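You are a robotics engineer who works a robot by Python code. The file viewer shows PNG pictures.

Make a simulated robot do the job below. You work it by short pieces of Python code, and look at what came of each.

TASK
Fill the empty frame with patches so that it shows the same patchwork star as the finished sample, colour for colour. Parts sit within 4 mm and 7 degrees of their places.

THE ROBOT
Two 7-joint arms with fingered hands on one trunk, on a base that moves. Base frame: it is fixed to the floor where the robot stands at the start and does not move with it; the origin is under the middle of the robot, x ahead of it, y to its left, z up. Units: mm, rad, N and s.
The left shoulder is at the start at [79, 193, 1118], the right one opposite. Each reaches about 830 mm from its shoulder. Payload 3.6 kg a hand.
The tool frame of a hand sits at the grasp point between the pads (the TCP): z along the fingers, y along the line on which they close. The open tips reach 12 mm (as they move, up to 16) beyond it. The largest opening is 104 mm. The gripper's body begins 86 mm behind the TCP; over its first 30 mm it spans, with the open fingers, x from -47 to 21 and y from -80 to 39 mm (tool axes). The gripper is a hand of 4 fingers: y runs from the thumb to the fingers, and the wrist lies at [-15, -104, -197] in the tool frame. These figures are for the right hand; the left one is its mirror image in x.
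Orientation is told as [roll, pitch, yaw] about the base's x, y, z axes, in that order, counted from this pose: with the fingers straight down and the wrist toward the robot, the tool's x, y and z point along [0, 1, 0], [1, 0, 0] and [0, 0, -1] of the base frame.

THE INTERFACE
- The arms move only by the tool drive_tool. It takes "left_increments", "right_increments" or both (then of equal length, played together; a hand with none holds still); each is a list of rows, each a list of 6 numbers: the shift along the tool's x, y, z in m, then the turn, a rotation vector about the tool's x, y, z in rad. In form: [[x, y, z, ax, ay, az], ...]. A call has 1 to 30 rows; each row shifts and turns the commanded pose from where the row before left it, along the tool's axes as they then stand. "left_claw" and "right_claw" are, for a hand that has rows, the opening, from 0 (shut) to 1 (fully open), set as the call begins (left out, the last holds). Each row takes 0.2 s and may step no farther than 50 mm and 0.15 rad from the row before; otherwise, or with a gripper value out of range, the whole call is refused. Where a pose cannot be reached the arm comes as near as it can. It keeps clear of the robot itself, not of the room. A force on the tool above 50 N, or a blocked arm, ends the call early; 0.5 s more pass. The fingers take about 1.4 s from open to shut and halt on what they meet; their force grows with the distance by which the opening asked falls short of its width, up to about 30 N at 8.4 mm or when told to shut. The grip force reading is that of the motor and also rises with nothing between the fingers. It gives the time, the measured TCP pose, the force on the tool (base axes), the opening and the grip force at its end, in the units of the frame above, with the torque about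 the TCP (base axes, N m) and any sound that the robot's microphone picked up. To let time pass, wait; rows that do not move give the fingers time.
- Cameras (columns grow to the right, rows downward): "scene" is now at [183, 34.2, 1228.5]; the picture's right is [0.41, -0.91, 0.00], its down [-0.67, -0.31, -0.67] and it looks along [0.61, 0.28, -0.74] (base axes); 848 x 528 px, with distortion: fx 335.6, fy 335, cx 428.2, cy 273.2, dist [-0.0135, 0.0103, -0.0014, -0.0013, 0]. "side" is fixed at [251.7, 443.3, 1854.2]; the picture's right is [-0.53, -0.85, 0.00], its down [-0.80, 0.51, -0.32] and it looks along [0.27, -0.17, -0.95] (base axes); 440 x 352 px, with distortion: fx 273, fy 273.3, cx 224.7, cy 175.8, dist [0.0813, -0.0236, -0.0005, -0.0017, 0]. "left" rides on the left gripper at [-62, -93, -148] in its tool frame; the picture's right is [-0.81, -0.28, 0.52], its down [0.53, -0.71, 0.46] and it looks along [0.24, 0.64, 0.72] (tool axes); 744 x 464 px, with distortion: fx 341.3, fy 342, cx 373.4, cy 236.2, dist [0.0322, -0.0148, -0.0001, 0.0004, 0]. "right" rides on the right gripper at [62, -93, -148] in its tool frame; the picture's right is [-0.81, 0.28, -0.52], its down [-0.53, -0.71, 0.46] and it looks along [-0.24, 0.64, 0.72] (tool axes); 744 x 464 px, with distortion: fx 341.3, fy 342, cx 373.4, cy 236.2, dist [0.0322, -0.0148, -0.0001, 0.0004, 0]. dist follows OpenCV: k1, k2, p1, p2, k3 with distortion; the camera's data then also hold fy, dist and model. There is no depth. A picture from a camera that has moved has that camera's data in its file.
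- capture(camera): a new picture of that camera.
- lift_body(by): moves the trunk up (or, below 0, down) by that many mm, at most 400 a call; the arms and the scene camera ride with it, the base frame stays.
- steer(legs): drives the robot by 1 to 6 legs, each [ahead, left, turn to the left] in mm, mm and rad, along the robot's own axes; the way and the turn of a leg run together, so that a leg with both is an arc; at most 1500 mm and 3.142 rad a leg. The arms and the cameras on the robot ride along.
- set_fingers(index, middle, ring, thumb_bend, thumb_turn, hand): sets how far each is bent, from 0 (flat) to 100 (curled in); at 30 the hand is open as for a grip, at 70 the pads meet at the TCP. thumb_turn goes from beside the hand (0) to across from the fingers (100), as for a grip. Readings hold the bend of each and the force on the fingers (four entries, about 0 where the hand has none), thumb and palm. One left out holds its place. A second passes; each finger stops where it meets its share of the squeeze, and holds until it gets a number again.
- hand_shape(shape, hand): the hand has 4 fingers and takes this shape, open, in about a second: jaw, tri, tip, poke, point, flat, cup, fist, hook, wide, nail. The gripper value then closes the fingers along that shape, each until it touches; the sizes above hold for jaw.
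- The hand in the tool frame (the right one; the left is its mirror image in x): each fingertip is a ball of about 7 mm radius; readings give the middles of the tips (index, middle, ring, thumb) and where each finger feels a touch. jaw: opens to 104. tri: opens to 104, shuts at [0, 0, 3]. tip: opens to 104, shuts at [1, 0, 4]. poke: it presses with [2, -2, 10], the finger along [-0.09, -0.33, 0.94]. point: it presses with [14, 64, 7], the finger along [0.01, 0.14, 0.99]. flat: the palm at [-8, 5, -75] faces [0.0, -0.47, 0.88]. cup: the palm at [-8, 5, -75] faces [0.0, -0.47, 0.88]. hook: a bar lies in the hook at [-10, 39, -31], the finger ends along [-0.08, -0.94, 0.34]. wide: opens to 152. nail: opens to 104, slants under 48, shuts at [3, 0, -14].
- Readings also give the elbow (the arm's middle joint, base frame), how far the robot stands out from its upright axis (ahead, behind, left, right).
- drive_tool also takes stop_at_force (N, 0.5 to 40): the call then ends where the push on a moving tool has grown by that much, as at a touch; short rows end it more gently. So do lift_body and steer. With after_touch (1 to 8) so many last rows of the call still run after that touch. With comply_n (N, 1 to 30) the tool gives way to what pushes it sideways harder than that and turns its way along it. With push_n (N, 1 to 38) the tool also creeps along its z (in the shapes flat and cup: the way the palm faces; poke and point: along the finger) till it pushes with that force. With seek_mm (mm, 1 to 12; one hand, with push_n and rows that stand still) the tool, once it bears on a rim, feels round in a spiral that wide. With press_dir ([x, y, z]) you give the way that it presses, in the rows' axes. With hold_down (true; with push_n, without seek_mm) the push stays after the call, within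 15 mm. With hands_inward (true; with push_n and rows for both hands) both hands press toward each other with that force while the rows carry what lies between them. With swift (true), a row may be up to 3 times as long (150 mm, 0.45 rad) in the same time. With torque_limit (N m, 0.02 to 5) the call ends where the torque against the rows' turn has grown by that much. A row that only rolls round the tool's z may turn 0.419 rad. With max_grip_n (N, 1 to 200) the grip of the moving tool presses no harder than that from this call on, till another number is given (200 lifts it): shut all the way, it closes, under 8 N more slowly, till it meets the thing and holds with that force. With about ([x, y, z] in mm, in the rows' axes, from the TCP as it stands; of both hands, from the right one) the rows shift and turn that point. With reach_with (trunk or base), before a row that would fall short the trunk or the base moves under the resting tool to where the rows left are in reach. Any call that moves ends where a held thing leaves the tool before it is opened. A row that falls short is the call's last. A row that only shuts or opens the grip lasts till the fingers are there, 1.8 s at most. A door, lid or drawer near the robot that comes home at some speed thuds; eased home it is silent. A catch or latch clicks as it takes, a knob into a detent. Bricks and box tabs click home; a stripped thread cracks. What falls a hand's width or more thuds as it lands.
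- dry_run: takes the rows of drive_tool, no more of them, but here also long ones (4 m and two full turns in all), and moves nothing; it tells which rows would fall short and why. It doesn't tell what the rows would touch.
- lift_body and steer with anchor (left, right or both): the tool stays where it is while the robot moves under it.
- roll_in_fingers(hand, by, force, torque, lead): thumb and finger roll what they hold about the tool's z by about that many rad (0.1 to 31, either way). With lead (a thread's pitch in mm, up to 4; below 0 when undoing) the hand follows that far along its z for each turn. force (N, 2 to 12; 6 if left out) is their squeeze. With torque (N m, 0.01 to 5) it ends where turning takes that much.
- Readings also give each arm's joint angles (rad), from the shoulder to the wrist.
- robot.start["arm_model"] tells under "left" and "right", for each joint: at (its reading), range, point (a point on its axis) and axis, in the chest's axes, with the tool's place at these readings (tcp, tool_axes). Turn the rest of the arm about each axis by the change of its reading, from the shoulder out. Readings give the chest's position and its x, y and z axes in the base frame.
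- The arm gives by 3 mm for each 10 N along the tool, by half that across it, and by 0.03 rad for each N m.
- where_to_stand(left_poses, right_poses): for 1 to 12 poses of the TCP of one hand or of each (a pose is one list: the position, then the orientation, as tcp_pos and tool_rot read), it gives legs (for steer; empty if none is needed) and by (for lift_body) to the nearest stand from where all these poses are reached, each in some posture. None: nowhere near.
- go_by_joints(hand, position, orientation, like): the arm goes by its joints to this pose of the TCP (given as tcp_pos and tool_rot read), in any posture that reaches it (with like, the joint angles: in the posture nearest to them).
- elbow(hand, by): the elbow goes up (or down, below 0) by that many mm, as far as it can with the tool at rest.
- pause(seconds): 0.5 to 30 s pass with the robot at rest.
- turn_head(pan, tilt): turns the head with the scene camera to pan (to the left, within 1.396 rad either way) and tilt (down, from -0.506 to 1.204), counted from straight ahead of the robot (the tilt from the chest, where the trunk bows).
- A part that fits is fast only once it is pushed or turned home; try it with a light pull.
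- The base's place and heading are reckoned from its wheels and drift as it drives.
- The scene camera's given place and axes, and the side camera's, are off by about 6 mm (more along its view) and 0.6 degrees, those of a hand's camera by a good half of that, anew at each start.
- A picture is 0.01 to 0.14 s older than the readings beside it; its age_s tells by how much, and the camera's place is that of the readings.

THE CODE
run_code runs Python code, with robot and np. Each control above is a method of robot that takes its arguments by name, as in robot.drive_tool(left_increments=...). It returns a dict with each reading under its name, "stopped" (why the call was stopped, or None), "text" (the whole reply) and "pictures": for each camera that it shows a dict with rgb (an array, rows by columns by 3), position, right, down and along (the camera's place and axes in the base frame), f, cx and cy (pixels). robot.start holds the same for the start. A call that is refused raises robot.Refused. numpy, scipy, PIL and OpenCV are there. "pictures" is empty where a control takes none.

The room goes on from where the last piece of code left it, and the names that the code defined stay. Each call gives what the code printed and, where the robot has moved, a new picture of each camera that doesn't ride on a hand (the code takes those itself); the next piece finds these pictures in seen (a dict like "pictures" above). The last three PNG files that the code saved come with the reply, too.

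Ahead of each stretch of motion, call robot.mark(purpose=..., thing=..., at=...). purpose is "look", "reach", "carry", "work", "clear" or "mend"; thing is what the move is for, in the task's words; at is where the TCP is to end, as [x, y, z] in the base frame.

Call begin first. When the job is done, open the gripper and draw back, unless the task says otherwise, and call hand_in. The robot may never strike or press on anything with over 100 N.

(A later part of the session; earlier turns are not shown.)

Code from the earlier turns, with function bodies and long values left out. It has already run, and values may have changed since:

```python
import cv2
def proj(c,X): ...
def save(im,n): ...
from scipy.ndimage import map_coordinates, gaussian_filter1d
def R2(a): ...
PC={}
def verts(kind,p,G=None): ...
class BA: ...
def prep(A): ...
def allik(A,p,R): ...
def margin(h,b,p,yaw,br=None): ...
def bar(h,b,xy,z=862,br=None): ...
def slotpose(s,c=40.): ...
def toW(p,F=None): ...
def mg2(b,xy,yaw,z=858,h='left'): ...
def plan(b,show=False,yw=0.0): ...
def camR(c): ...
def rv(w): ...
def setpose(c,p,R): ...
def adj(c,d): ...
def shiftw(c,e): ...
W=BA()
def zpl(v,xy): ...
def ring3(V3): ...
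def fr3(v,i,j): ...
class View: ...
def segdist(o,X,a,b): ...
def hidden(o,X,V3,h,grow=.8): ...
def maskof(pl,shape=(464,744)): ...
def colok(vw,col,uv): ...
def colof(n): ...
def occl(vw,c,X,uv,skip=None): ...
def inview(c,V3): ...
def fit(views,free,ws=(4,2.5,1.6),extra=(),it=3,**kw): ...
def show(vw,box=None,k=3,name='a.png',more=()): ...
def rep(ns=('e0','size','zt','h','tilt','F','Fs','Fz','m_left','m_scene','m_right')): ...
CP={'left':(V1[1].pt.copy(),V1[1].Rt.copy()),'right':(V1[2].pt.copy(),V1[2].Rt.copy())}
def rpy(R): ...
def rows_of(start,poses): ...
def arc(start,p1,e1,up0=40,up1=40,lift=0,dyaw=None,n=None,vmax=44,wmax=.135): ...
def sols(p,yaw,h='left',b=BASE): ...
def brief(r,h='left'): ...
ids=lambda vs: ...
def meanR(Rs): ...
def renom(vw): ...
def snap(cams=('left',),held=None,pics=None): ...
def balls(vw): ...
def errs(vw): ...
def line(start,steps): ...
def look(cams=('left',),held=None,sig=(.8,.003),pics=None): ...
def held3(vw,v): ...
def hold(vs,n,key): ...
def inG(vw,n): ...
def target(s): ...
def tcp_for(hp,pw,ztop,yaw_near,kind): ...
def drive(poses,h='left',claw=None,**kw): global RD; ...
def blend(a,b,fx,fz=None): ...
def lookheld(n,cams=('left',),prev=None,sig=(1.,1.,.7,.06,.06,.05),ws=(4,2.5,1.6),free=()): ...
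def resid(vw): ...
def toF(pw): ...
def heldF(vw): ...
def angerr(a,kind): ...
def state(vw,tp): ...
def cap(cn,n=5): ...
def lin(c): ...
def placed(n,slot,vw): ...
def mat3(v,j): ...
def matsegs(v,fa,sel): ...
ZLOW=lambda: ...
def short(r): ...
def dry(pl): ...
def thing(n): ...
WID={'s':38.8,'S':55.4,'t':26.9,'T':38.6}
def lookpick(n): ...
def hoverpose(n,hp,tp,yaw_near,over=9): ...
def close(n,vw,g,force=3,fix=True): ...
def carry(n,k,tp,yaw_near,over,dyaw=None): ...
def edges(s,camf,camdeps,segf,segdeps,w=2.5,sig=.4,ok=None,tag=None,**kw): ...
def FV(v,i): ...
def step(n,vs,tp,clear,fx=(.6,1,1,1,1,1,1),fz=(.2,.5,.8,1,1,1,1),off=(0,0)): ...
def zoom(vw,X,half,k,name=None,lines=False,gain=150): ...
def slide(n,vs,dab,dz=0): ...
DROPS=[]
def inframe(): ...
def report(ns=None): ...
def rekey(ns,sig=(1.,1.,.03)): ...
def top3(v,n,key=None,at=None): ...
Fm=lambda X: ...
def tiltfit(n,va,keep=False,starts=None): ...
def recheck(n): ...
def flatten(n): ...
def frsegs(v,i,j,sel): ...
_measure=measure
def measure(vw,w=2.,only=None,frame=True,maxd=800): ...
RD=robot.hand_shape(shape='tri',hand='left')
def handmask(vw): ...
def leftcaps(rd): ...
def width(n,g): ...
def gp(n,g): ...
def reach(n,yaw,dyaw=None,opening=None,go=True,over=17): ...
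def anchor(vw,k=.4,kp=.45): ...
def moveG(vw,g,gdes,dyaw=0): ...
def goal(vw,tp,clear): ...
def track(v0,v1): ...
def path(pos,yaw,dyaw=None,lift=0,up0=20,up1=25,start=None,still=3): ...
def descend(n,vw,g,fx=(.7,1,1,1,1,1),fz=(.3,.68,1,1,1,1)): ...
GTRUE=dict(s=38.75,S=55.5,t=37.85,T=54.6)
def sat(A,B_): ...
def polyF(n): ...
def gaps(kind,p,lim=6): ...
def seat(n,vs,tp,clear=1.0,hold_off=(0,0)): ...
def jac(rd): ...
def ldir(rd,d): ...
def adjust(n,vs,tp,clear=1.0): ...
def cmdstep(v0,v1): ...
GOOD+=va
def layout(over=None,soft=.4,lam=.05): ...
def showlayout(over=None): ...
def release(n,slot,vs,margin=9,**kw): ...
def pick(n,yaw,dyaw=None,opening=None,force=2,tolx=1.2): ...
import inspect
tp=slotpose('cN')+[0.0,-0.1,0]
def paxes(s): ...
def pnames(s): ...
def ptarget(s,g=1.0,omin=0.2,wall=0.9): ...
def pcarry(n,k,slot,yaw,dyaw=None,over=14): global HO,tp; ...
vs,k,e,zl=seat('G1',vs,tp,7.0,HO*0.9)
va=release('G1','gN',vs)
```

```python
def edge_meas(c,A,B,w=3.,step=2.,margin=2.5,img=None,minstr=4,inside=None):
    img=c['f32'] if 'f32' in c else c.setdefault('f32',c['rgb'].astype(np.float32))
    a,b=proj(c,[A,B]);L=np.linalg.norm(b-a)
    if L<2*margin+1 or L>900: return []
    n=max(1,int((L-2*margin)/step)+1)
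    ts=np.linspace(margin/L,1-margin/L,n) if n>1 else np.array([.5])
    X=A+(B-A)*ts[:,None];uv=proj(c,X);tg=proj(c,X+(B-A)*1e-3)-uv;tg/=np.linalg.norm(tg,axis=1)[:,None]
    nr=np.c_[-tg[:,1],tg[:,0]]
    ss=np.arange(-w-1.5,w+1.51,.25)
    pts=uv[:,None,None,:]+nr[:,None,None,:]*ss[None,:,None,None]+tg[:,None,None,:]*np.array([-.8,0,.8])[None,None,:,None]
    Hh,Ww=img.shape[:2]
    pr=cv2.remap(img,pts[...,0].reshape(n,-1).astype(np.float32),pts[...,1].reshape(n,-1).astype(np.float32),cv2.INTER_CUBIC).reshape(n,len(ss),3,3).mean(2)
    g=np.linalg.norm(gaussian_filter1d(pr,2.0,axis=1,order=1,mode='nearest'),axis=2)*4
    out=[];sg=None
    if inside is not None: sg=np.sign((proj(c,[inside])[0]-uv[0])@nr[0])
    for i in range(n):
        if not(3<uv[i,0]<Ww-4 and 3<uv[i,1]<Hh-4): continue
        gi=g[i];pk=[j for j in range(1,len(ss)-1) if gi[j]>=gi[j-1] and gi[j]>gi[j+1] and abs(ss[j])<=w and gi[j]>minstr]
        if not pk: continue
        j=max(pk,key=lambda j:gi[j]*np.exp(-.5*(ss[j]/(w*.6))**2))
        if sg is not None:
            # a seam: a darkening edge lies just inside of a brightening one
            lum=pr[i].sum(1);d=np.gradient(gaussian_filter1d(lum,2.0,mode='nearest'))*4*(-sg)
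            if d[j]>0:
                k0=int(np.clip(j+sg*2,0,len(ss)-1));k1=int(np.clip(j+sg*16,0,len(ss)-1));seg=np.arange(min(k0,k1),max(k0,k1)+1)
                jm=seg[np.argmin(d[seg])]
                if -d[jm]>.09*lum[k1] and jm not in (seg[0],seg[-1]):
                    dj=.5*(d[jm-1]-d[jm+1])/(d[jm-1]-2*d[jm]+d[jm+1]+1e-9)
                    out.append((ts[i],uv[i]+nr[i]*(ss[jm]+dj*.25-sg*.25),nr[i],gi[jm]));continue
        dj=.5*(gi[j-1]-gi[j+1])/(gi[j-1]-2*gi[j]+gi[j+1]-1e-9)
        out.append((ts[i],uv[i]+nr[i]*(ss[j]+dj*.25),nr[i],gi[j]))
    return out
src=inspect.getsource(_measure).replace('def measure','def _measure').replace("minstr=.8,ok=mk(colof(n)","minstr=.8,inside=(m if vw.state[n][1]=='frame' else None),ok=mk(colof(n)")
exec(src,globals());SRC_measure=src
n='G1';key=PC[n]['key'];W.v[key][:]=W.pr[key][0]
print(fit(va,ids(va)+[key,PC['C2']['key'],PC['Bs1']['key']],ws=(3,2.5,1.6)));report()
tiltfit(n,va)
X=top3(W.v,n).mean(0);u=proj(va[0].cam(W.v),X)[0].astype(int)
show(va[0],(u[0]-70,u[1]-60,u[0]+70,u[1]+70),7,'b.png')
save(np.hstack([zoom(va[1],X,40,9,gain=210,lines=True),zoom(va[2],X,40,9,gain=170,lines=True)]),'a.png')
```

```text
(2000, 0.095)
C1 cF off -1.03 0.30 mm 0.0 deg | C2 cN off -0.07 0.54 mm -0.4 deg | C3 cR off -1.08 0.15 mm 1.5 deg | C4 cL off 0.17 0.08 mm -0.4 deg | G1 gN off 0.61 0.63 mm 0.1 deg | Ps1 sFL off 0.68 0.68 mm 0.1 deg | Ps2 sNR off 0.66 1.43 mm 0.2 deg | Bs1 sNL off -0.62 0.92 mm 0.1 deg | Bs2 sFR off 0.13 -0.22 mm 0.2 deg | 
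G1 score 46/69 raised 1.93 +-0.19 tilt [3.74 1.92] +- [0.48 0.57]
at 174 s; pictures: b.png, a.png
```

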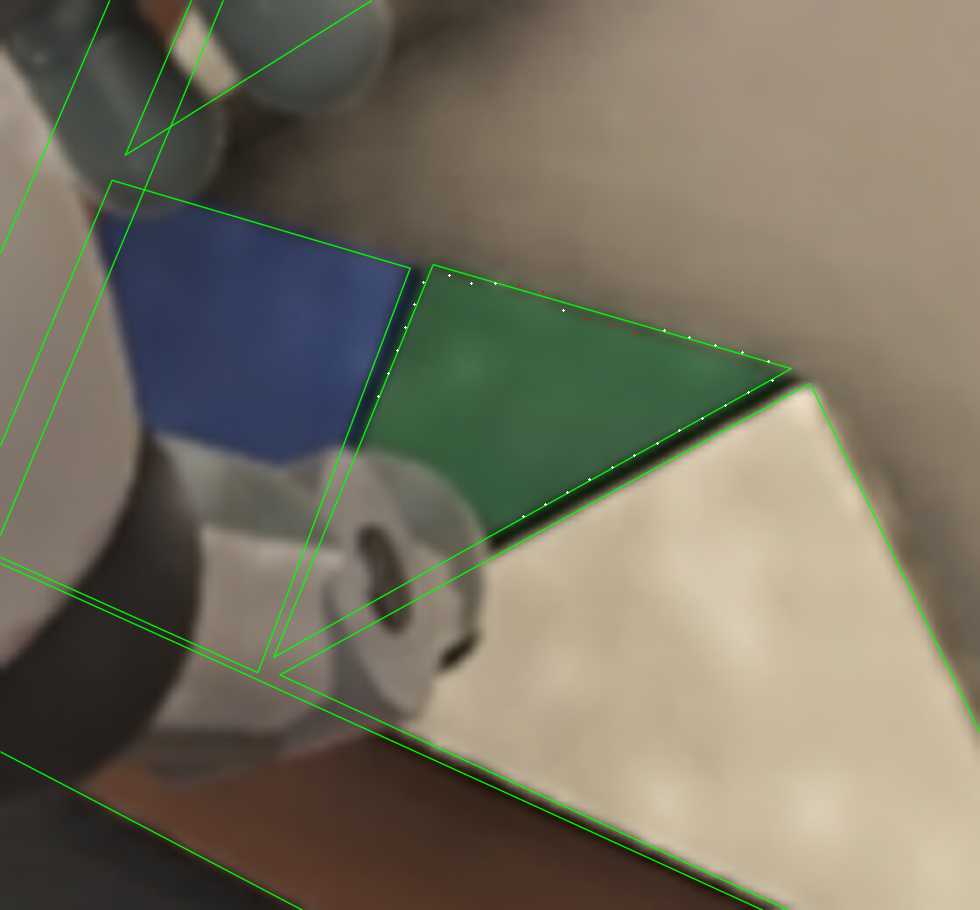

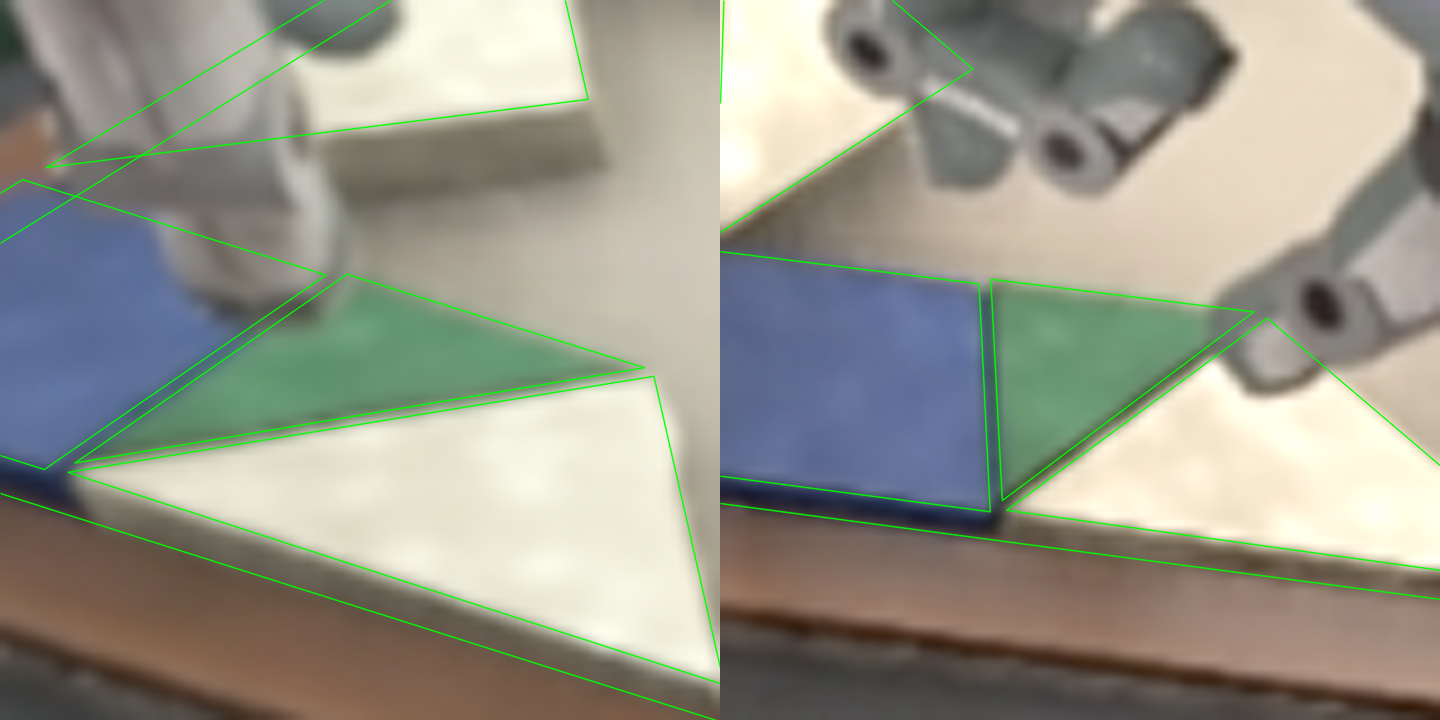

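```python
def edge_meas(c,A,B,w=3.,step=2.,margin=2.5,img=None,minstr=4,inside=None):
    img=c['f32'] if 'f32' in c else c.setdefault('f32',c['rgb'].astype(np.float32))
    a,b=proj(c,[A,B]);L=np.linalg.norm(b-a)
    if L<2*margin+1 or L>900: return []
    n=max(1,int((L-2*margin)/step)+1)
    ts=np.linspace(margin/L,1-margin/L,n) if n>1 else np.array([.5])
    X=A+(B-A)*ts[:,None];uv=proj(c,X);tg=proj(c,X+(B-A)*1e-3)-uv;tg/=np.linalg.norm(tg,axis=1)[:,None]
    nr=np.c_[-tg[:,1],tg[:,0]];ex=1.5 if inside is None else 3.5
    ss=np.arange(-w-ex,w+ex+.01,.25)
    pts=uv[:,None,None,:]+nr[:,None,None,:]*ss[None,:,None,None]+tg[:,None,None,:]*np.array([-.8,0,.8])[None,None,:,None]
    Hh,Ww=img.shape[:2]
    pr=cv2.remap(img,pts[...,0].reshape(n,-1).astype(np.float32),pts[...,1].reshape(n,-1).astype(np.float32),cv2.INTER_CUBIC).reshape(n,len(ss),3,3).mean(2)
    dp=gaussian_filter1d(pr,2.0,axis=1,order=1,mode='nearest')*4;g=np.linalg.norm(dp,axis=2)
    out=[];sg=None
    if inside is not None:
        sg=int(np.sign((proj(c,[inside])[0]-uv[0])@nr[0]));u0=np.round(proj(c,[inside])[0]).astype(int)
        Ci=np.median(pr[:,abs(ss*sg-max(w,3.)-.5)<1.1].reshape(-1,3),0)+1e-3
    for i in range(n):
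        if not(3<uv[i,0]<Ww-4 and 3<uv[i,1]<Hh-4): continue
        gi=g[i];mn=minstr
        if sg is not None:
            Co=pr[i,abs(-ss*sg-max(w,3.)-1.5)<.6].mean(0)+1e-3;co=Co/np.linalg.norm(Co);e=Ci-(Ci@co)*co;sn=np.linalg.norm(e)/np.linalg.norm(Ci)
            if sn>.13: gi=(dp[i]@e)/(e@e)*sg*np.linalg.norm(Ci);mn=.07*np.linalg.norm(Ci)
        pk=[j for j in range(1,len(ss)-1) if gi[j]>=gi[j-1] and gi[j]>gi[j+1] and abs(ss[j])<=w and gi[j]>mn]
        if not pk: continue
        j=max(pk,key=lambda j:gi[j]*np.exp(-.5*(ss[j]/(w*.6))**2))
        dj=.5*(gi[j-1]-gi[j+1])/(gi[j-1]-2*gi[j]+gi[j+1]-1e-9)
        out.append((ts[i],uv[i]+nr[i]*(ss[j]+dj*.25),nr[i],gi[j]))
    return out
n='G1';key=PC[n]['key'];W.v[key][:]=W.pr[key][0]
print(fit(va,ids(va)+[key,PC['C2']['key'],PC['Bs1']['key']],ws=(4,2.5,1.6)));report()
for vw in va:
    for deps,fn in vw.blocks:
        if fn.tag[0] in inframe(): r=fn(W.v)*.4;print(vw.cn,fn.tag[0],[ (int((fn.M[:,0]==i).sum()),round(float(np.median(r[fn.M[:,0]==i])),2),round(float(np.std(r[fn.M[:,0]==i])),2)) for i in np.unique(fn.M[:,0])])
X=top3(W.v,n).mean(0);u=proj(va[0].cam(W.v),X)[0].astype(int)
show(va[0],(u[0]-70,u[1]-60,u[0]+70,u[1]+70),7,'b.png')
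tiltfit(n,va);tiltfit(n,va,starts=[(0,0,0)])
```

```text
(2011, 0.103)
C1 cF off -1.03 0.30 mm 0.0 deg | C2 cN off -0.05 0.53 mm -0.4 deg | C3 cR off -1.08 0.15 mm 1.5 deg | C4 cL off 0.17 0.08 mm -0.4 deg | G1 gN off 1.03 0.54 mm -0.4 deg | Ps1 sFL off 0.68 0.68 mm 0.1 deg | Ps2 sNR off 0.66 1.43 mm 0.2 deg | Bs1 sNL off -0.58 0.86 mm 0.3 deg | Bs2 sFR off 0.13 -0.22 mm 0.2 deg | 
left C1 [(25, 0.22, 0.08), (32, 0.07, 0.13)]
left C2 [(12, -0.11, 0.05), (32, -0.04, 0.1), (30, -0.01, 0.17)]
left C3 [(32, 0.01, 0.09)]
left C4 [(12, 0.11, 0.07), (7, 0.13, 0.04)]
left G1 [(7, -0.17, 0.07), (12, -0.07, 0.07), (14, 0.11, 0.75)]
left Ps1 [(11, -0.01, 0.13), (12, 0.12, 0.09), (11, 0.36, 0.11), (11, 0.13, 0.08)]
left Ps2 [(22, 0.35, 0.18), (29, 0.03, 0.06), (26, 0.44, 0.27)]
left Bs1 [(6, 0.05, 0.05), (7, 0.14, 0.18)]
left Bs2 [(15, 0.03, 0.19), (24, 0.01, 0.2), (23, 0.2, 0.09)]
right C1 [(16, -0.06, 0.11), (21, 0.11, 0.15)]
right C2 [(24, 0.04, 0.12), (29, 0.0, 0.11)]
right C3 [(19, 0.07, 0.11), (18, -0.06, 0.08)]
right C4 [(7, 0.11, 0.1), (11, -0.01, 0.14)]
right G1 [(7, 0.12, 0.12), (11, -0.15, 0.14)]
right Ps1 [(10, -0.01, 0.07), (8, 0.01, 0.12), (10, 0.19, 0.14), (8, 0.13, 0.08)]
right Ps2 [(12, -0.59, 0.3), (14, 0.01, 0.07), (11, -0.0, 0.06), (12, 0.07, 0.43)]
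right Bs1 [(14, 0.29, 0.12), (12, 0.1, 0.08), (9, 0.17, 0.15), (1, 0.3, 0.0)]
right Bs2 [(7, 0.09, 0.33), (10, 0.08, 0.09), (7, 0.02, 0.03), (10, 0.11, 0.07)]
scene C2 [(9, 0.05, 0.05), (24, 0.02, 0.16), (13, 0.06, 0.06)]
scene C3 [(8, -0.09, 0.05), (8, 0.17, 0.09)]
scene C4 [(3, -0.15, 0.03), (8, 0.1, 0.08)]
scene G1 [(7, -0.79, 0.12)]
scene Ps1 [(2, 0.42, 0.09), (5, 0.2, 0.15)]
scene Ps2 [(9, 0.11, 0.05), (11, 0.05, 0.15), (9, 0.68, 0.24), (11, 0.11, 0.14)]
scene Bs1 [(11, 0.12, 0.13), (8, 0.16, 0.08), (10, 0.15, 0.7)]
G1 score 49/68 raised 1.61 +-0.18 tilt [0.85 2.68] +- [0.48 0.61]
G1 score 46/66 raised 0.88 +-0.19 tilt [-2.58  3.93] +- [0.48 0.69]
at 174 s; pictures: b.png
```

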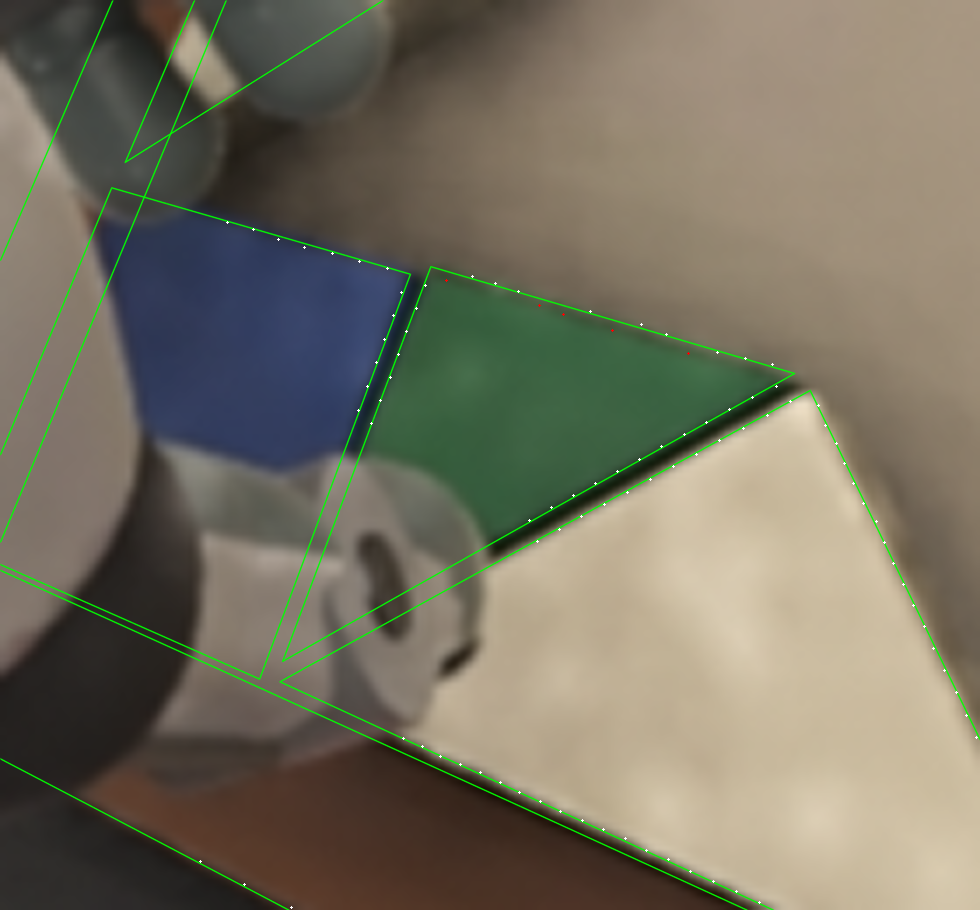

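```python
def edge_meas(c,A,B,w=3.,step=2.,margin=2.5,img=None,minstr=4,inside=None):
    img=c['f32'] if 'f32' in c else c.setdefault('f32',c['rgb'].astype(np.float32))
    a,b=proj(c,[A,B]);L=np.linalg.norm(b-a)
    if L<2*margin+1 or L>900: return []
    n=max(1,int((L-2*margin)/step)+1)
    ts=np.linspace(margin/L,1-margin/L,n) if n>1 else np.array([.5])
    X=A+(B-A)*ts[:,None];uv=proj(c,X);tg=proj(c,X+(B-A)*1e-3)-uv;tg/=np.linalg.norm(tg,axis=1)[:,None]
    nr=np.c_[-tg[:,1],tg[:,0]];ex=1.5 if inside is None else 3.5
    ss=np.arange(-w-ex,w+ex+.01,.25)
    pts=uv[:,None,None,:]+nr[:,None,None,:]*ss[None,:,None,None]+tg[:,None,None,:]*np.array([-.8,0,.8])[None,None,:,None]
    Hh,Ww=img.shape[:2]
    pr=cv2.remap(img,pts[...,0].reshape(n,-1).astype(np.float32),pts[...,1].reshape(n,-1).astype(np.float32),cv2.INTER_CUBIC).reshape(n,len(ss),3,3).mean(2)
    dp=gaussian_filter1d(pr,2.0,axis=1,order=1,mode='nearest')*4;g=np.linalg.norm(dp,axis=2)
    out=[];sg=None;YW=np.array([.299,.587,.114])
    def peak(gi,mn):
        pk=[j for j in range(1,len(ss)-1) if gi[j]>=gi[j-1] and gi[j]>gi[j+1] and abs(ss[j])<=w and gi[j]>mn]
        if not pk: return None
        j=max(pk,key=lambda j:gi[j]*np.exp(-.5*(ss[j]/(w*.6))**2))
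        return ss[j]+.125*(gi[j-1]-gi[j+1])/(gi[j-1]-2*gi[j]+gi[j+1]-1e-9),gi[j]
    if inside is not None:
        sg=int(np.sign((proj(c,[inside])[0]-uv[0])@nr[0]))
        Ci=np.median(pr[:,abs(ss*sg-max(w,3.)-.5)<1.1].reshape(-1,3),0)+1e-3;Li=Ci@YW
    for i in range(n):
        if not(3<uv[i,0]<Ww-4 and 3<uv[i,1]<Hh-4): continue
        if sg is None: q=peak(g[i],minstr)
        else:
            dl=dp[i]@YW*sg;q=peak(dl,.085*Li) or peak(-dl,.17*Li)
            if q is None:
                Co=pr[i,abs(-ss*sg-max(w,3.)-1.5)<.6].mean(0)+1e-3;co=Co/np.linalg.norm(Co);e=Ci-(Ci@co)*co
                if np.linalg.norm(e)/np.linalg.norm(Ci)>.13:
                    al=np.clip(pr[i]@e/(e@e),0,1);m=abs(ss)<=max(w,3.)+.01;s0=sg*(ss[m].max()+.125-al[m].sum()*.25)
                    if abs(s0)<w: q=(s0,1.)
                else: q=peak(g[i],minstr)
        if q: out.append((ts[i],uv[i]+nr[i]*q[0],nr[i],q[1]))
    return out
def seamed(vw,n,V3):
    "edges of a laid patch that face another laid patch"
    o=np.zeros(len(V3),bool)
    if vw.state[n][1]!='frame': return o
    for q,(A,B_) in enumerate(ring3(V3)):
        e=(B_-A)[:2];nn=np.array([e[1],-e[0]])/np.linalg.norm(e)
        for t in (.3,.7):
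            x=(A+(B_-A)*t)[:2]+nn*4.5
            for U,_,m in vw.prisms:
                if m!=n and vw.state[m][1]=='frame' and cv2.pointPolygonTest(U[:,:2].astype(np.float32),(float(x[0]),float(x[1])),False)>0: o[q]=True
    return o
src=SRC_measure.replace("top=(px<.4)|(px>3.4);","top=(px<.4)|(px>3.4);sm=seamed(vw,n,V3);top=(top|sm) if dist<SEAMD else (top&~sm);")
SEAMD=330;exec(src,globals());SRC_measure2=src
n='G1';key=PC[n]['key'];W.v[key][:]=W.pr[key][0]
print(fit(va,ids(va)+[key,PC['C2']['key'],PC['Bs1']['key']],ws=(4,2.5,1.6)));report()
for vw in va:
    for deps,fn in vw.blocks:
        if fn.tag[0] in inframe(): r=fn(W.v)*.4;print(vw.cn,fn.tag[0],[ (int((fn.M[:,0]==i).sum()),round(float(np.median(r[fn.M[:,0]==i])),2),round(float(np.std(r[fn.M[:,0]==i])),2)) for i in np.unique(fn.M[:,0])])
X=top3(W.v,n).mean(0);u=proj(va[0].cam(W.v),X)[0].astype(int)
show(va[0],(u[0]-70,u[1]-60,u[0]+70,u[1]+70),7,'b.png')
tiltfit(n,va);tiltfit(n,va,starts=[(0,0,0)]);print([np.linalg.norm(v.cam(W.v)['position']-X) for v in va])
```

```text
(1956, 0.098)
C1 cF off -1.03 0.30 mm 0.0 deg | C2 cN off -0.06 0.54 mm -0.5 deg | C3 cR off -1.08 0.15 mm 1.5 deg | C4 cL off 0.17 0.08 mm -0.4 deg | G1 gN off 0.62 0.71 mm -0.1 deg | Ps1 sFL off 0.68 0.68 mm 0.1 deg | Ps2 sNR off 0.66 1.43 mm 0.2 deg | Bs1 sNL off -0.59 0.60 mm 0.9 deg | Bs2 sFR off 0.13 -0.22 mm 0.2 deg | 
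left C1 [(25, 0.2, 0.09), (32, 0.06, 0.13)]
left C2 [(12, -0.09, 0.06), (32, -0.04, 0.1), (30, -0.04, 0.18)]
left C3 [(32, 0.04, 0.09)]
left C4 [(12, 0.04, 0.06), (7, 0.06, 0.04)]
left G1 [(7, 0.11, 0.09), (12, 0.03, 0.09), (14, -0.04, 0.86)]
left Ps1 [(11, -0.05, 0.12), (12, 0.13, 0.1), (11, 0.57, 0.25), (11, 0.09, 0.13)]
left Ps2 [(22, 0.57, 0.3), (29, -0.03, 0.07), (26, 0.87, 0.45)]
left Bs1 [(7, 0.28, 0.05), (7, 0.85, 0.64)]
left Bs2 [(15, 0.22, 0.36), (24, -0.04, 0.2), (23, 0.01, 0.38)]
right C1 [(16, -0.08, 0.11), (21, 0.0, 0.15)]
right C2 [(29, -0.02, 0.12)]
right C3 [(19, 0.03, 0.12), (18, -0.05, 0.08)]
right C4 [(7, 0.0, 0.06), (11, -0.04, 0.15)]
right G1 [(11, 0.09, 0.14)]
right Ps1 [(10, -0.04, 0.08), (8, 0.05, 0.1), (10, -0.06, 0.21), (8, 0.31, 0.31)]
right Ps2 [(12, -0.12, 0.22), (14, 0.01, 0.08), (11, -0.0, 0.06), (12, -0.05, 0.22)]
right Bs1 [(14, 0.28, 0.18), (12, 0.08, 0.09), (1, 0.12, 0.0)]
right Bs2 [(7, -0.01, 0.26), (10, 0.06, 0.1), (7, 0.05, 0.06), (10, 0.01, 0.28)]
scene C2 [(24, 0.0, 0.15), (13, 0.08, 0.07)]
scene C3 [(8, -0.14, 0.05), (8, 0.15, 0.09)]
scene C4 [(3, -0.12, 0.03), (8, 0.11, 0.08)]
scene G1 [(7, -0.03, 0.09)]
scene Ps1 [(2, 0.37, 0.08), (5, 0.41, 0.05)]
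scene Ps2 [(9, 0.04, 0.07), (11, 0.03, 0.15), (9, -0.38, 0.08), (11, 0.04, 0.14)]
scene Bs1 [(11, 0.17, 0.18), (10, -0.08, 0.32)]
G1 score 36/48 raised 0.49 +-0.51 tilt [-1.03  4.12] +- [0.68 1.75]
G1 score 36/48 raised 0.49 +-0.51 tilt [-1.03  4.12] +- [0.68 1.75]
[np.float64(221.3889792162979), np.float64(461.1072747444727), np.float64(459.78676724819735)]
at 174 s; pictures: b.png
```

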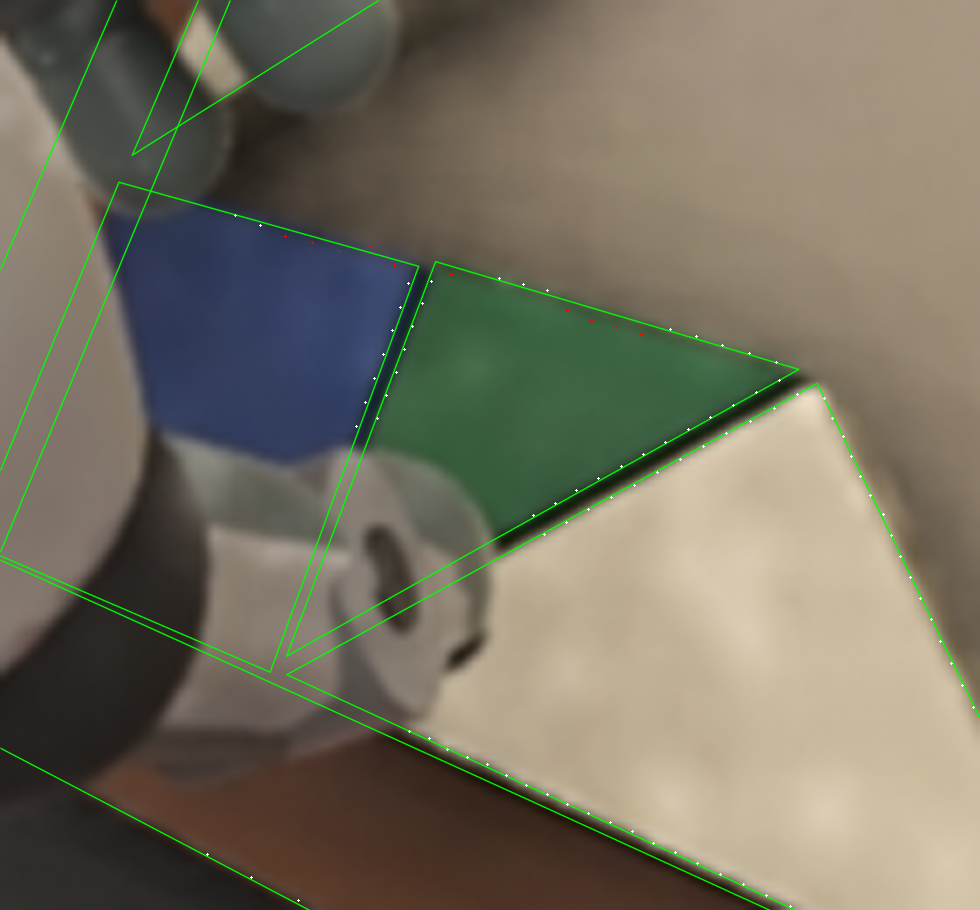

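```python
exec(inspect.getsource(edge_meas).replace('.085*Li','.12*Li'),globals())
def release(n,slot,vs,margin=9,**kw):
    robot.mark(purpose='clear',thing=thing(n),at=[float(x) for x in CP['left'][0]+[0,0,24]])
    V=verts(PC[n]['kind'],slotpose(slot),GTRUE);near=[m for m in inframe() if sat(V,polyF(m))<5]
    ks=rekey(near);wd=width(n,W.v[vs[0].held[1]]);key=placed(n,slot,vs[0]);yaw=rpy(vs[0].tool()[1])[2]
    r=drive(line(CP['left'],[[0,0,0],[0,0,1],[0,0,4],[0,0,8],[0,0,11]]),claw=(wd+margin)/104,**kw);print(short(r))
    va=look(('left','right','scene'))
    fit(va,ids(va),ws=(6,4),only=[m for m in PC if m!=n],it=2);print(fit(va,ids(va)+[key]+ks,ws=(4,2.5,1.6)))
    q=toF(W.v[key]);d=q-PC[n]['rel'];dG=R2(W.v['F'][2]-yaw)@d[:2];DROPS.append((n,d,dG))
    print('drop moved it',d[:2],'hand axes',dG,'%.1f deg'%np.degrees(angerr(d[2],PC[n]['kind'])),'sd',W.sd[key]*[1,1,57]);report(near+[n])
    X=top3(W.v,n).mean(0)
    save(np.vstack([np.hstack([zoom(va[0],X,56,5,lines=l,gain=210),zoom(va[1],X,35,8,gain=210,lines=l),zoom(va[2],X,35,8,gain=170,lines=l)]) for l in (False,True)]),'a.png')
    anchor(va[0]);GOOD.extend(va)
    return va
vs,k=pick('G2',np.radians(124))
```

```text
15 every row is in reach
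t 177.0 F [-0.4, 0.1, -0.2] gap 37.2 ff [0.0, 0.1, 0.0, 0.0, 0.0, 0.1] elbow [525.3, 269.9, 1166.9] q [2.35, 0.37, -2.18, 1.1, 1.75, -1.81, 2.72] [[-9.1, 26.1, 3.1], [8.7, 26.2, 4.5], [24.4, -6.5, -56.1], [-0.3, -27.1, 2.7]]
G2 in hand axes [  3.31   2.5  -24.62] turn -179.7 (285, 0.12) sd [0.06 0.05 0.14]
true-cmd [1.32 3.2  0.83] [-2.41  1.93 -4.42] | true-read [ 2.21 -1.32 -0.81] [ 0.59 -0.07 -1.8 ] | true-cam [ 0.31 -2.4   0.41] [ 1.95  1.66 -0.25]
t 178.3 F [0.4, 0.3, 0.2] gap 37.2 ff [0.1, 0.1, 0.0, 0.0, 0.1, 0.0] elbow [527.7, 268.8, 1156.7] q [2.31, 0.36, -2.17, 1.1, 1.74, -1.78, 2.74]
G2 in hand axes [ 5.11 -0.26 -6.19] turn -179.5 (295, 0.114) sd [0.06 0.04 0.11]
  asked [ -0.05  -1.09 -17.37] off command [-0.23 -0.05 -0.6 ] [-0.85  1.04 -2.48]
  miss [-0.07 -0.46  0.61]
t 179.4 F [-0.4, 0.0, 0.2] gap 23.7 ff [1.1, 0.7, 0.0, 0.0, 1.8, 0.1] elbow [527.7, 268.8, 1156.7] q [2.31, 0.36, -2.17, 1.1, 1.74, -1.78, 2.74] [[-8.1, 16.9, 3.8], [7.6, 17.8, 4.7], [26.0, -7.7, -57.2], [0.0, -22.2, 2.6]] [[-8.6, 10.4, 3.8], [8.1, 11.2, 3.0], None, [0.8, -15.5, 2.8]]
held H46 [   4.02   -1.41   -6.22    0.03   -0.01 -181.73] +- [0.35 0.31 0.25 0.46 0.46 0.57] (275, 0.129)
at 179 s; pictures: scene, side, b.png
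```

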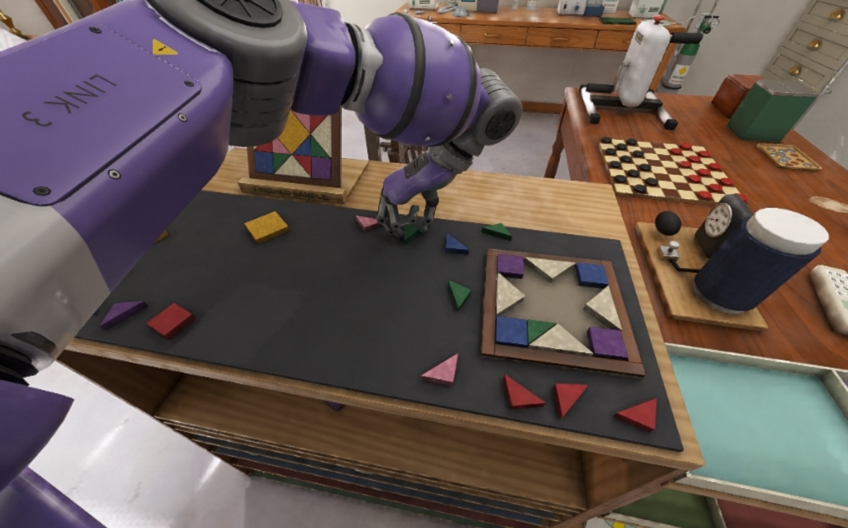

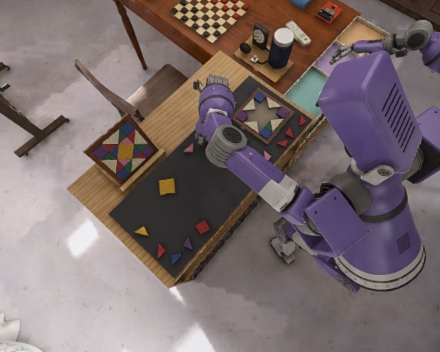

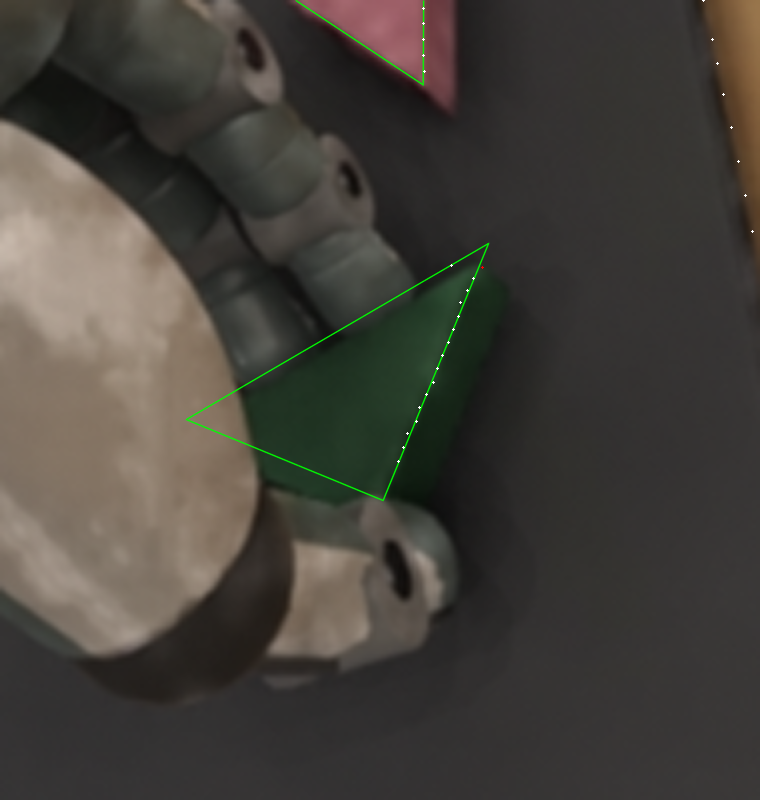

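```python
g=W.v[k].copy();g[0]=2.3;g[1]=0.0;g[5]=np.pi
W.par(k,g,(1.,1.,.25,.008,.008,.05))
print(fit(vs,ids(vs)+[k],ws=(3,2,1.6)),W.v[k]*[1,1,1,57.3,57.3,57.3],W.sd[k])
X=held3(vs[0],W.v).mean(0)
save(np.hstack([zoom(vs[0],X,55,7,gain=90,lines=l) for l in (False,True)]),'a.png');show(vs[0],(290,200,480,400),4,'b.png')
```

```text
(278, 0.132) [  2.11   0.51  -6.22   0.04   0.01 178.82] [0.24 0.19 0.25 0.01 0.01 0.01]
at 179 s; pictures: a.png, b.png
```

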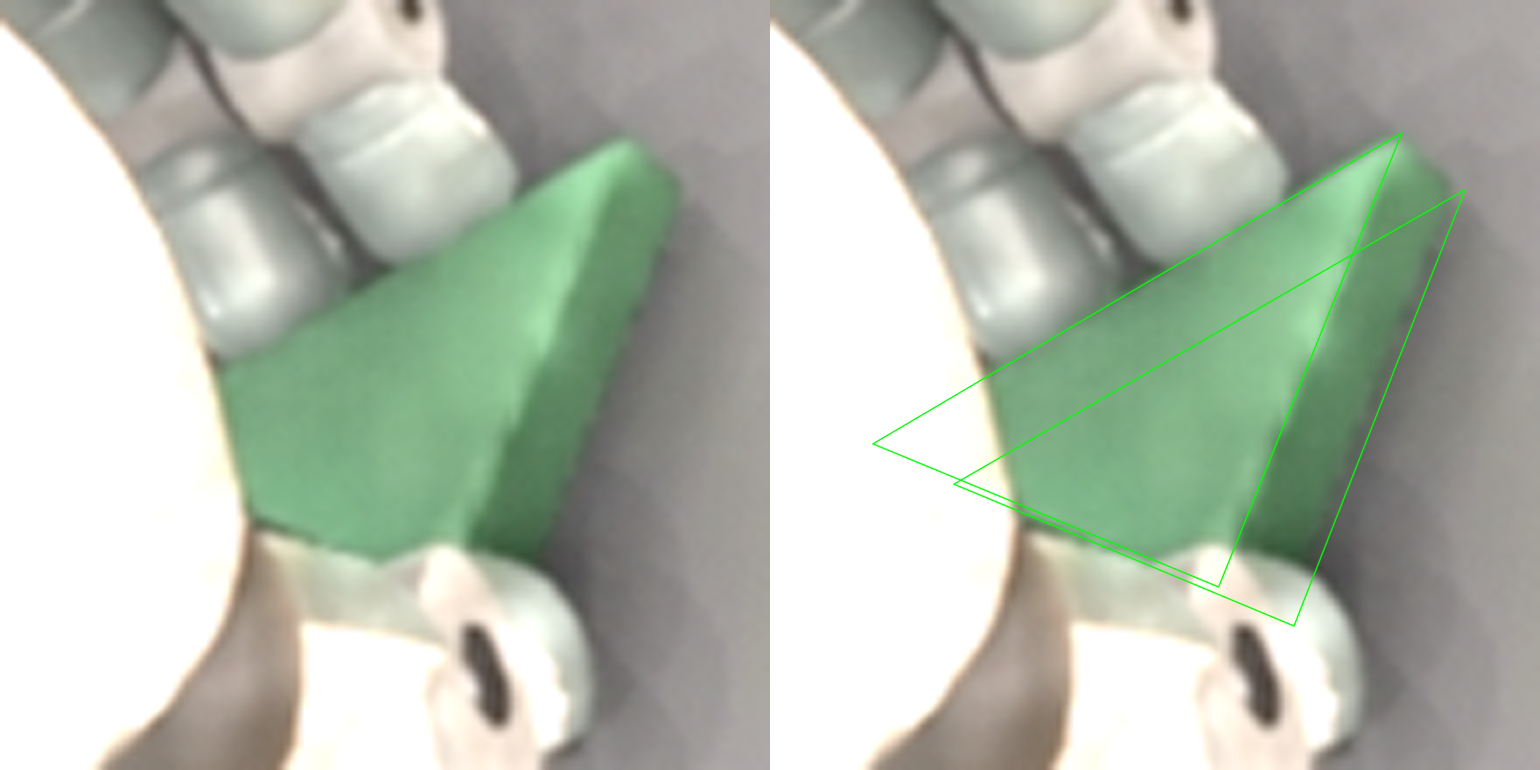

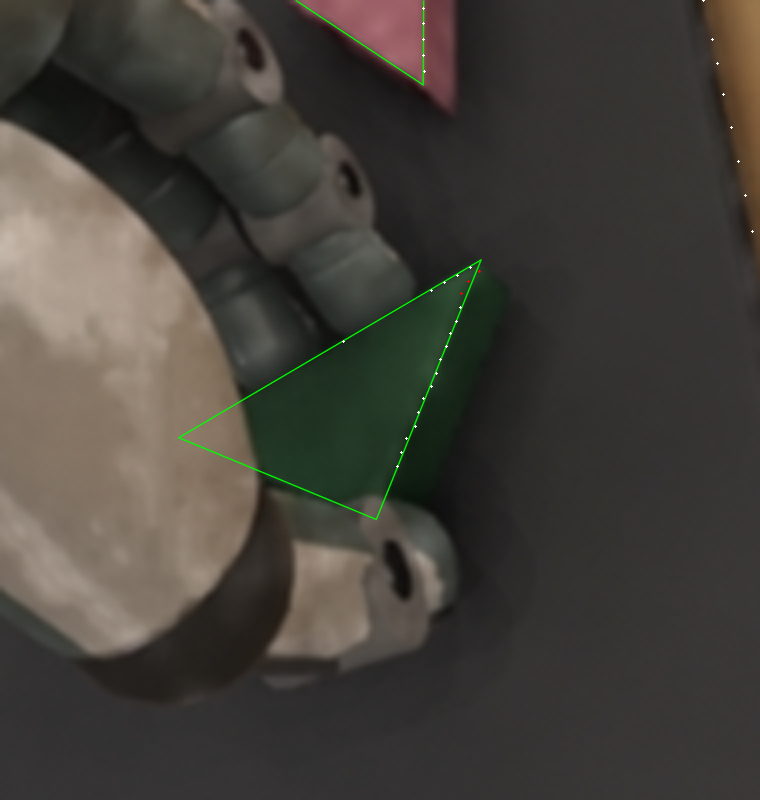

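```python
def close(n,vw,g,force=3,fix=False):
    r=drive([CP['left']],claw=0,max_grip_n=force);print(short(r),r['left_fingertips'],r.get('left_touch'))
    g=g.copy();k=PC[n]['kind'];ft=np.array(r['left_fingertips'])
    if k in 'tT':
        H=WID[k]
        if np.cos(g[5])>0: g[0]=ft[3,1]+6.7+H/3;g[1]=.5*(g[1]+.3)
        else: g[0]=ft[:2,1].mean()-6.4-H/3;g[1]=.5*(g[1]+.4)
    else: g[0]=(ft[:2,1].mean()+ft[3,1])/2
    vs,k=lookheld(n,prev=g,sig=(1.,1.,.25,.008,.008,.06),ws=(3.5,2.5,1.6));PC[n]['at']='hand';return vs,k
def showheld(vs):
    X=held3(vs[0],W.v).mean(0)
    save(np.hstack([zoom(vs[0],X,60,6,gain=170,lines=True)]+[zoom(v,X,36,10,gain=200,lines=True) for v in vs[1:2]]),'a.png')
def pcarry(n,k,slot,yaw,dyaw=None,over=14):
    global tp,HO
    tp=ptarget(slot);u,w=paxes(slot);HO=-4.0*u+1.6*w
    vs,k=carry(n,k,tp+np.r_[HO,0],np.radians(yaw),over,dyaw)
    if vs: state(vs[0],tp);anchor(vs[0]);show(vs[0],(290,200,480,400),4,'b.png');showheld(vs)
    return vs,k
vs,k=pcarry('G2',k,'gR',-26,over=15)
```

```text
gR out 0.2 side -0.4 {'cR': -0.04, 'sNR': 0.21, 'wall': 1.28}
27 every row is in reach
t 185.0 F [0.5, 0.3, 0.8] gap 23.5 ff [1.1, 0.8, 0.0, 0.1, 1.8, 0.0] elbow [523.4, 241.2, 1208.4] q [2.47, 0.28, -2.07, 1.91, 1.06, -0.87, 1.42] [[-7.8, 10.6, 3.9], [10.1, 11.8, 4.0], None, [1.1, -16.0, 2.1]]
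held H47 [  2.87   1.2   -5.77  -0.03  -1.13 178.05] +- [0.18 0.24 0.25 0.64 1.33 0.57] (1641, 0.094)
off target 1.93 2.61 mm -0.30 deg; top 25.67, tips 16.01 over the rim; tilt [-0.71  0.4 ]
at 185 s; pictures: scene, side, b.png, a.png
```

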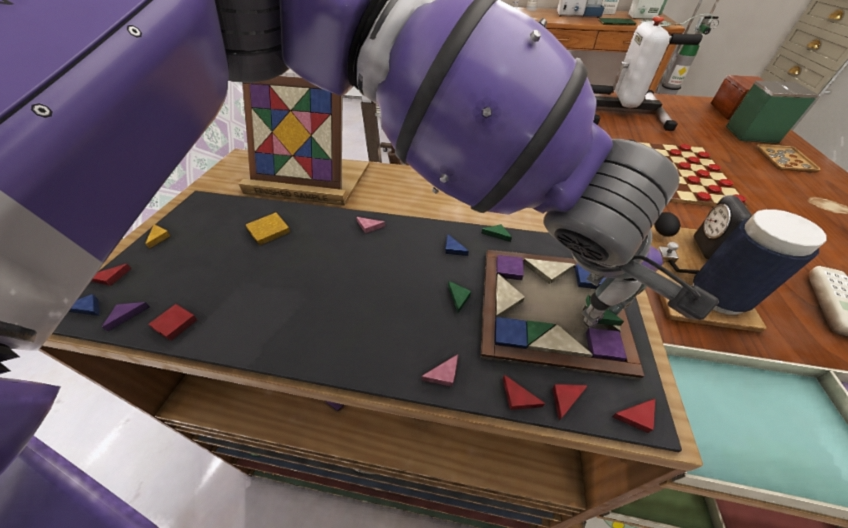

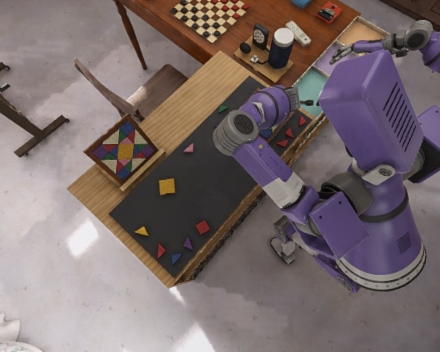

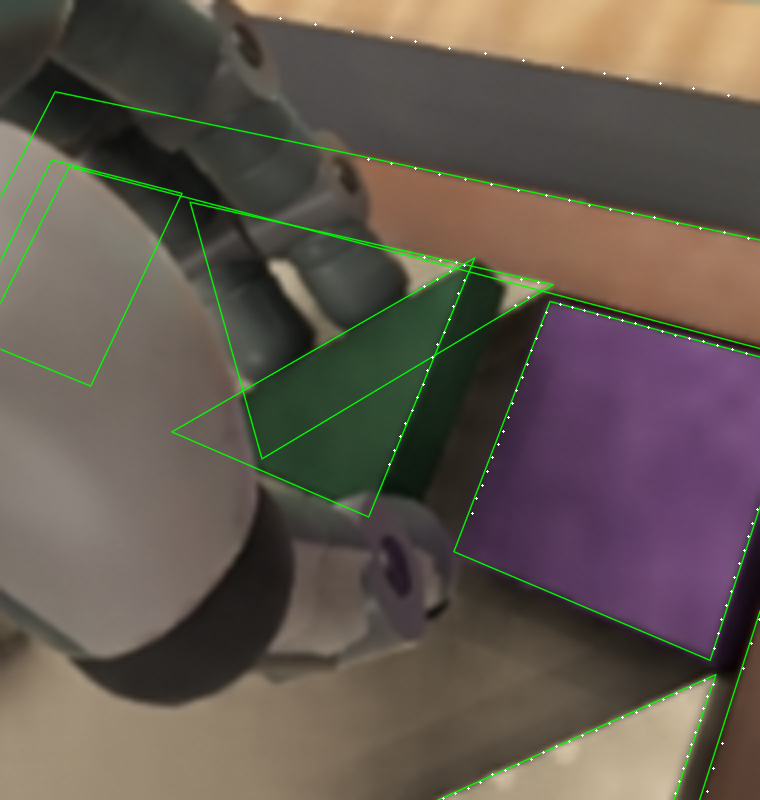

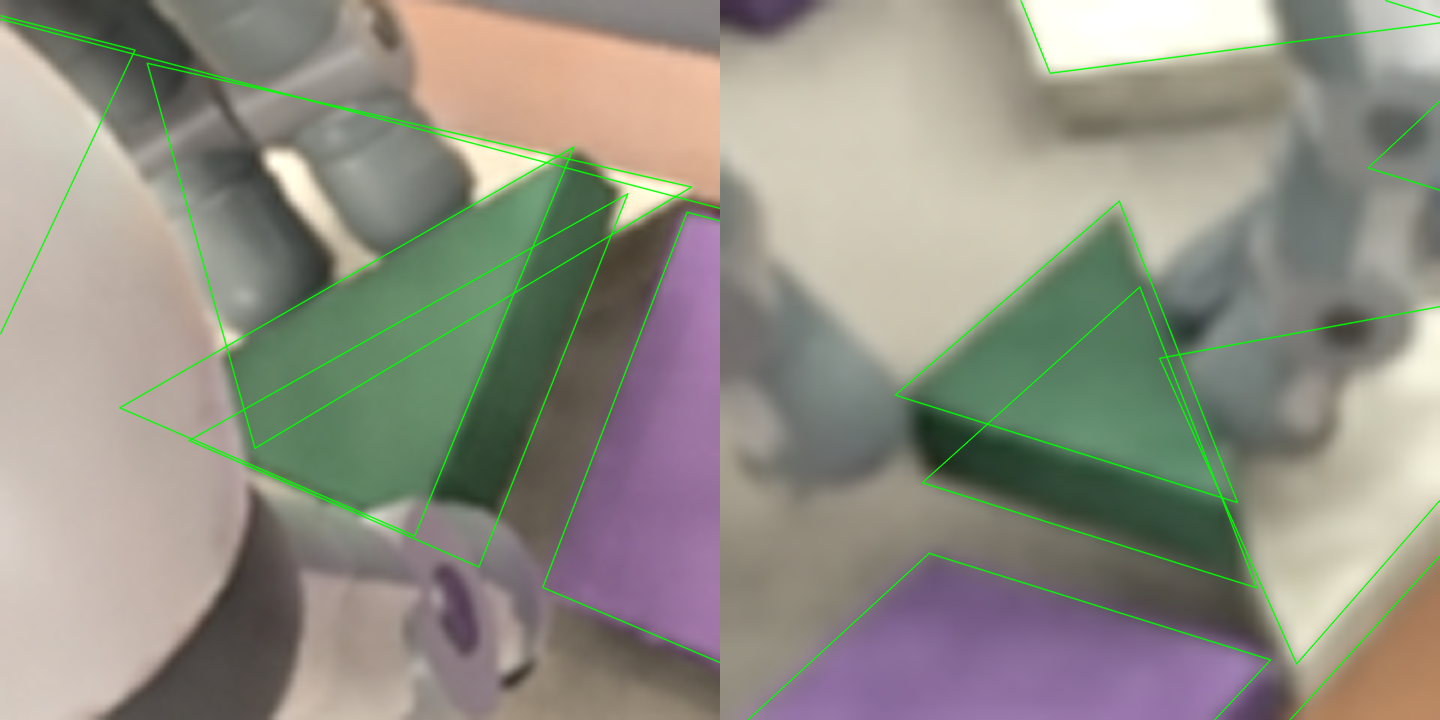

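```python
def pseat(n,vs,tp,clear,hold_off,push=None):
    tg=goal(vs[0],tp,clear);a=CP['left'];Rf=R2(W.v['F'][2]);sh=lambda d:(np.r_[tg[0][:2]+Rf@np.array(d,float),tg[0][2]],tg[1]);dz=a[0][2]-tg[0][2]
    pl=blend(a,sh(hold_off),*(([.8,1,1],[.3,.75,1]) if dz>6 else ([1,1],[.5,1])))
    pl+=([sh(push)]*2 if push is not None else [])+[tg]
    r=drive(pl+[pl[-1]]*3);print(short(r),r.get('left_touch'))
    V=verts(PC[n]['kind'],tp,GTRUE);near=[m for m in inframe() if sat(V,polyF(m))<2.5];ks=rekey(near,(.6,.6,.015))
    v2,k=lookheld(n,('left','right','scene'),free=ks);track(vs[0],v2[0]);print('NOW ',end='');e,zl=state(v2[0],tp);anchor(v2[0]);report(near)
    print('gaps',gaps(PC[n]['kind'],heldF(v2[0])[0]));showheld(v2);return v2,k,e,zl
vs,k,e,zl=pseat('G2',vs,tp,6.3,HO*.9,push=(0,-1.2))
```

```text
off target 1.93 2.61 mm -0.30 deg; top 25.67, tips 16.01 over the rim; tilt [-0.71  0.4 ]
t 186.9 F [-0.2, -0.2, -0.6] gap 23.6 ff [1.1, 0.8, 0.0, 0.1, 1.9, 0.0] elbow [524.8, 238.7, 1202.5] q [2.44, 0.27, -2.07, 1.9, 1.03, -0.88, 1.44] [[-8.2, 10.4, 3.3], [9.6, 12.0, 3.3], None, [1.4, -15.7, 3.3]]
held H48 [  2.72   1.15  -5.63  -0.21  -1.26 177.89] +- [0.22 0.25 0.27 0.73 1.81 0.78] (1508, 0.09)
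  asked [-1.11 -3.96 -9.15] off command [-0.12 -0.85  0.46] [2.32 4.06 4.77]
NOW off target -0.53 -0.70 mm -0.46 deg; top 16.56, tips 6.76 over the rim; tilt [-0.66  0.6 ]
C3 cR off -0.50 -0.85 mm 0.8 deg | Ps2 sNR off 0.06 1.23 mm 0.2 deg | 
gaps {'cR': 0.96, 'sNR': 0.09, 'wall': 0.68}
at 187 s; pictures: scene, side, a.png
```

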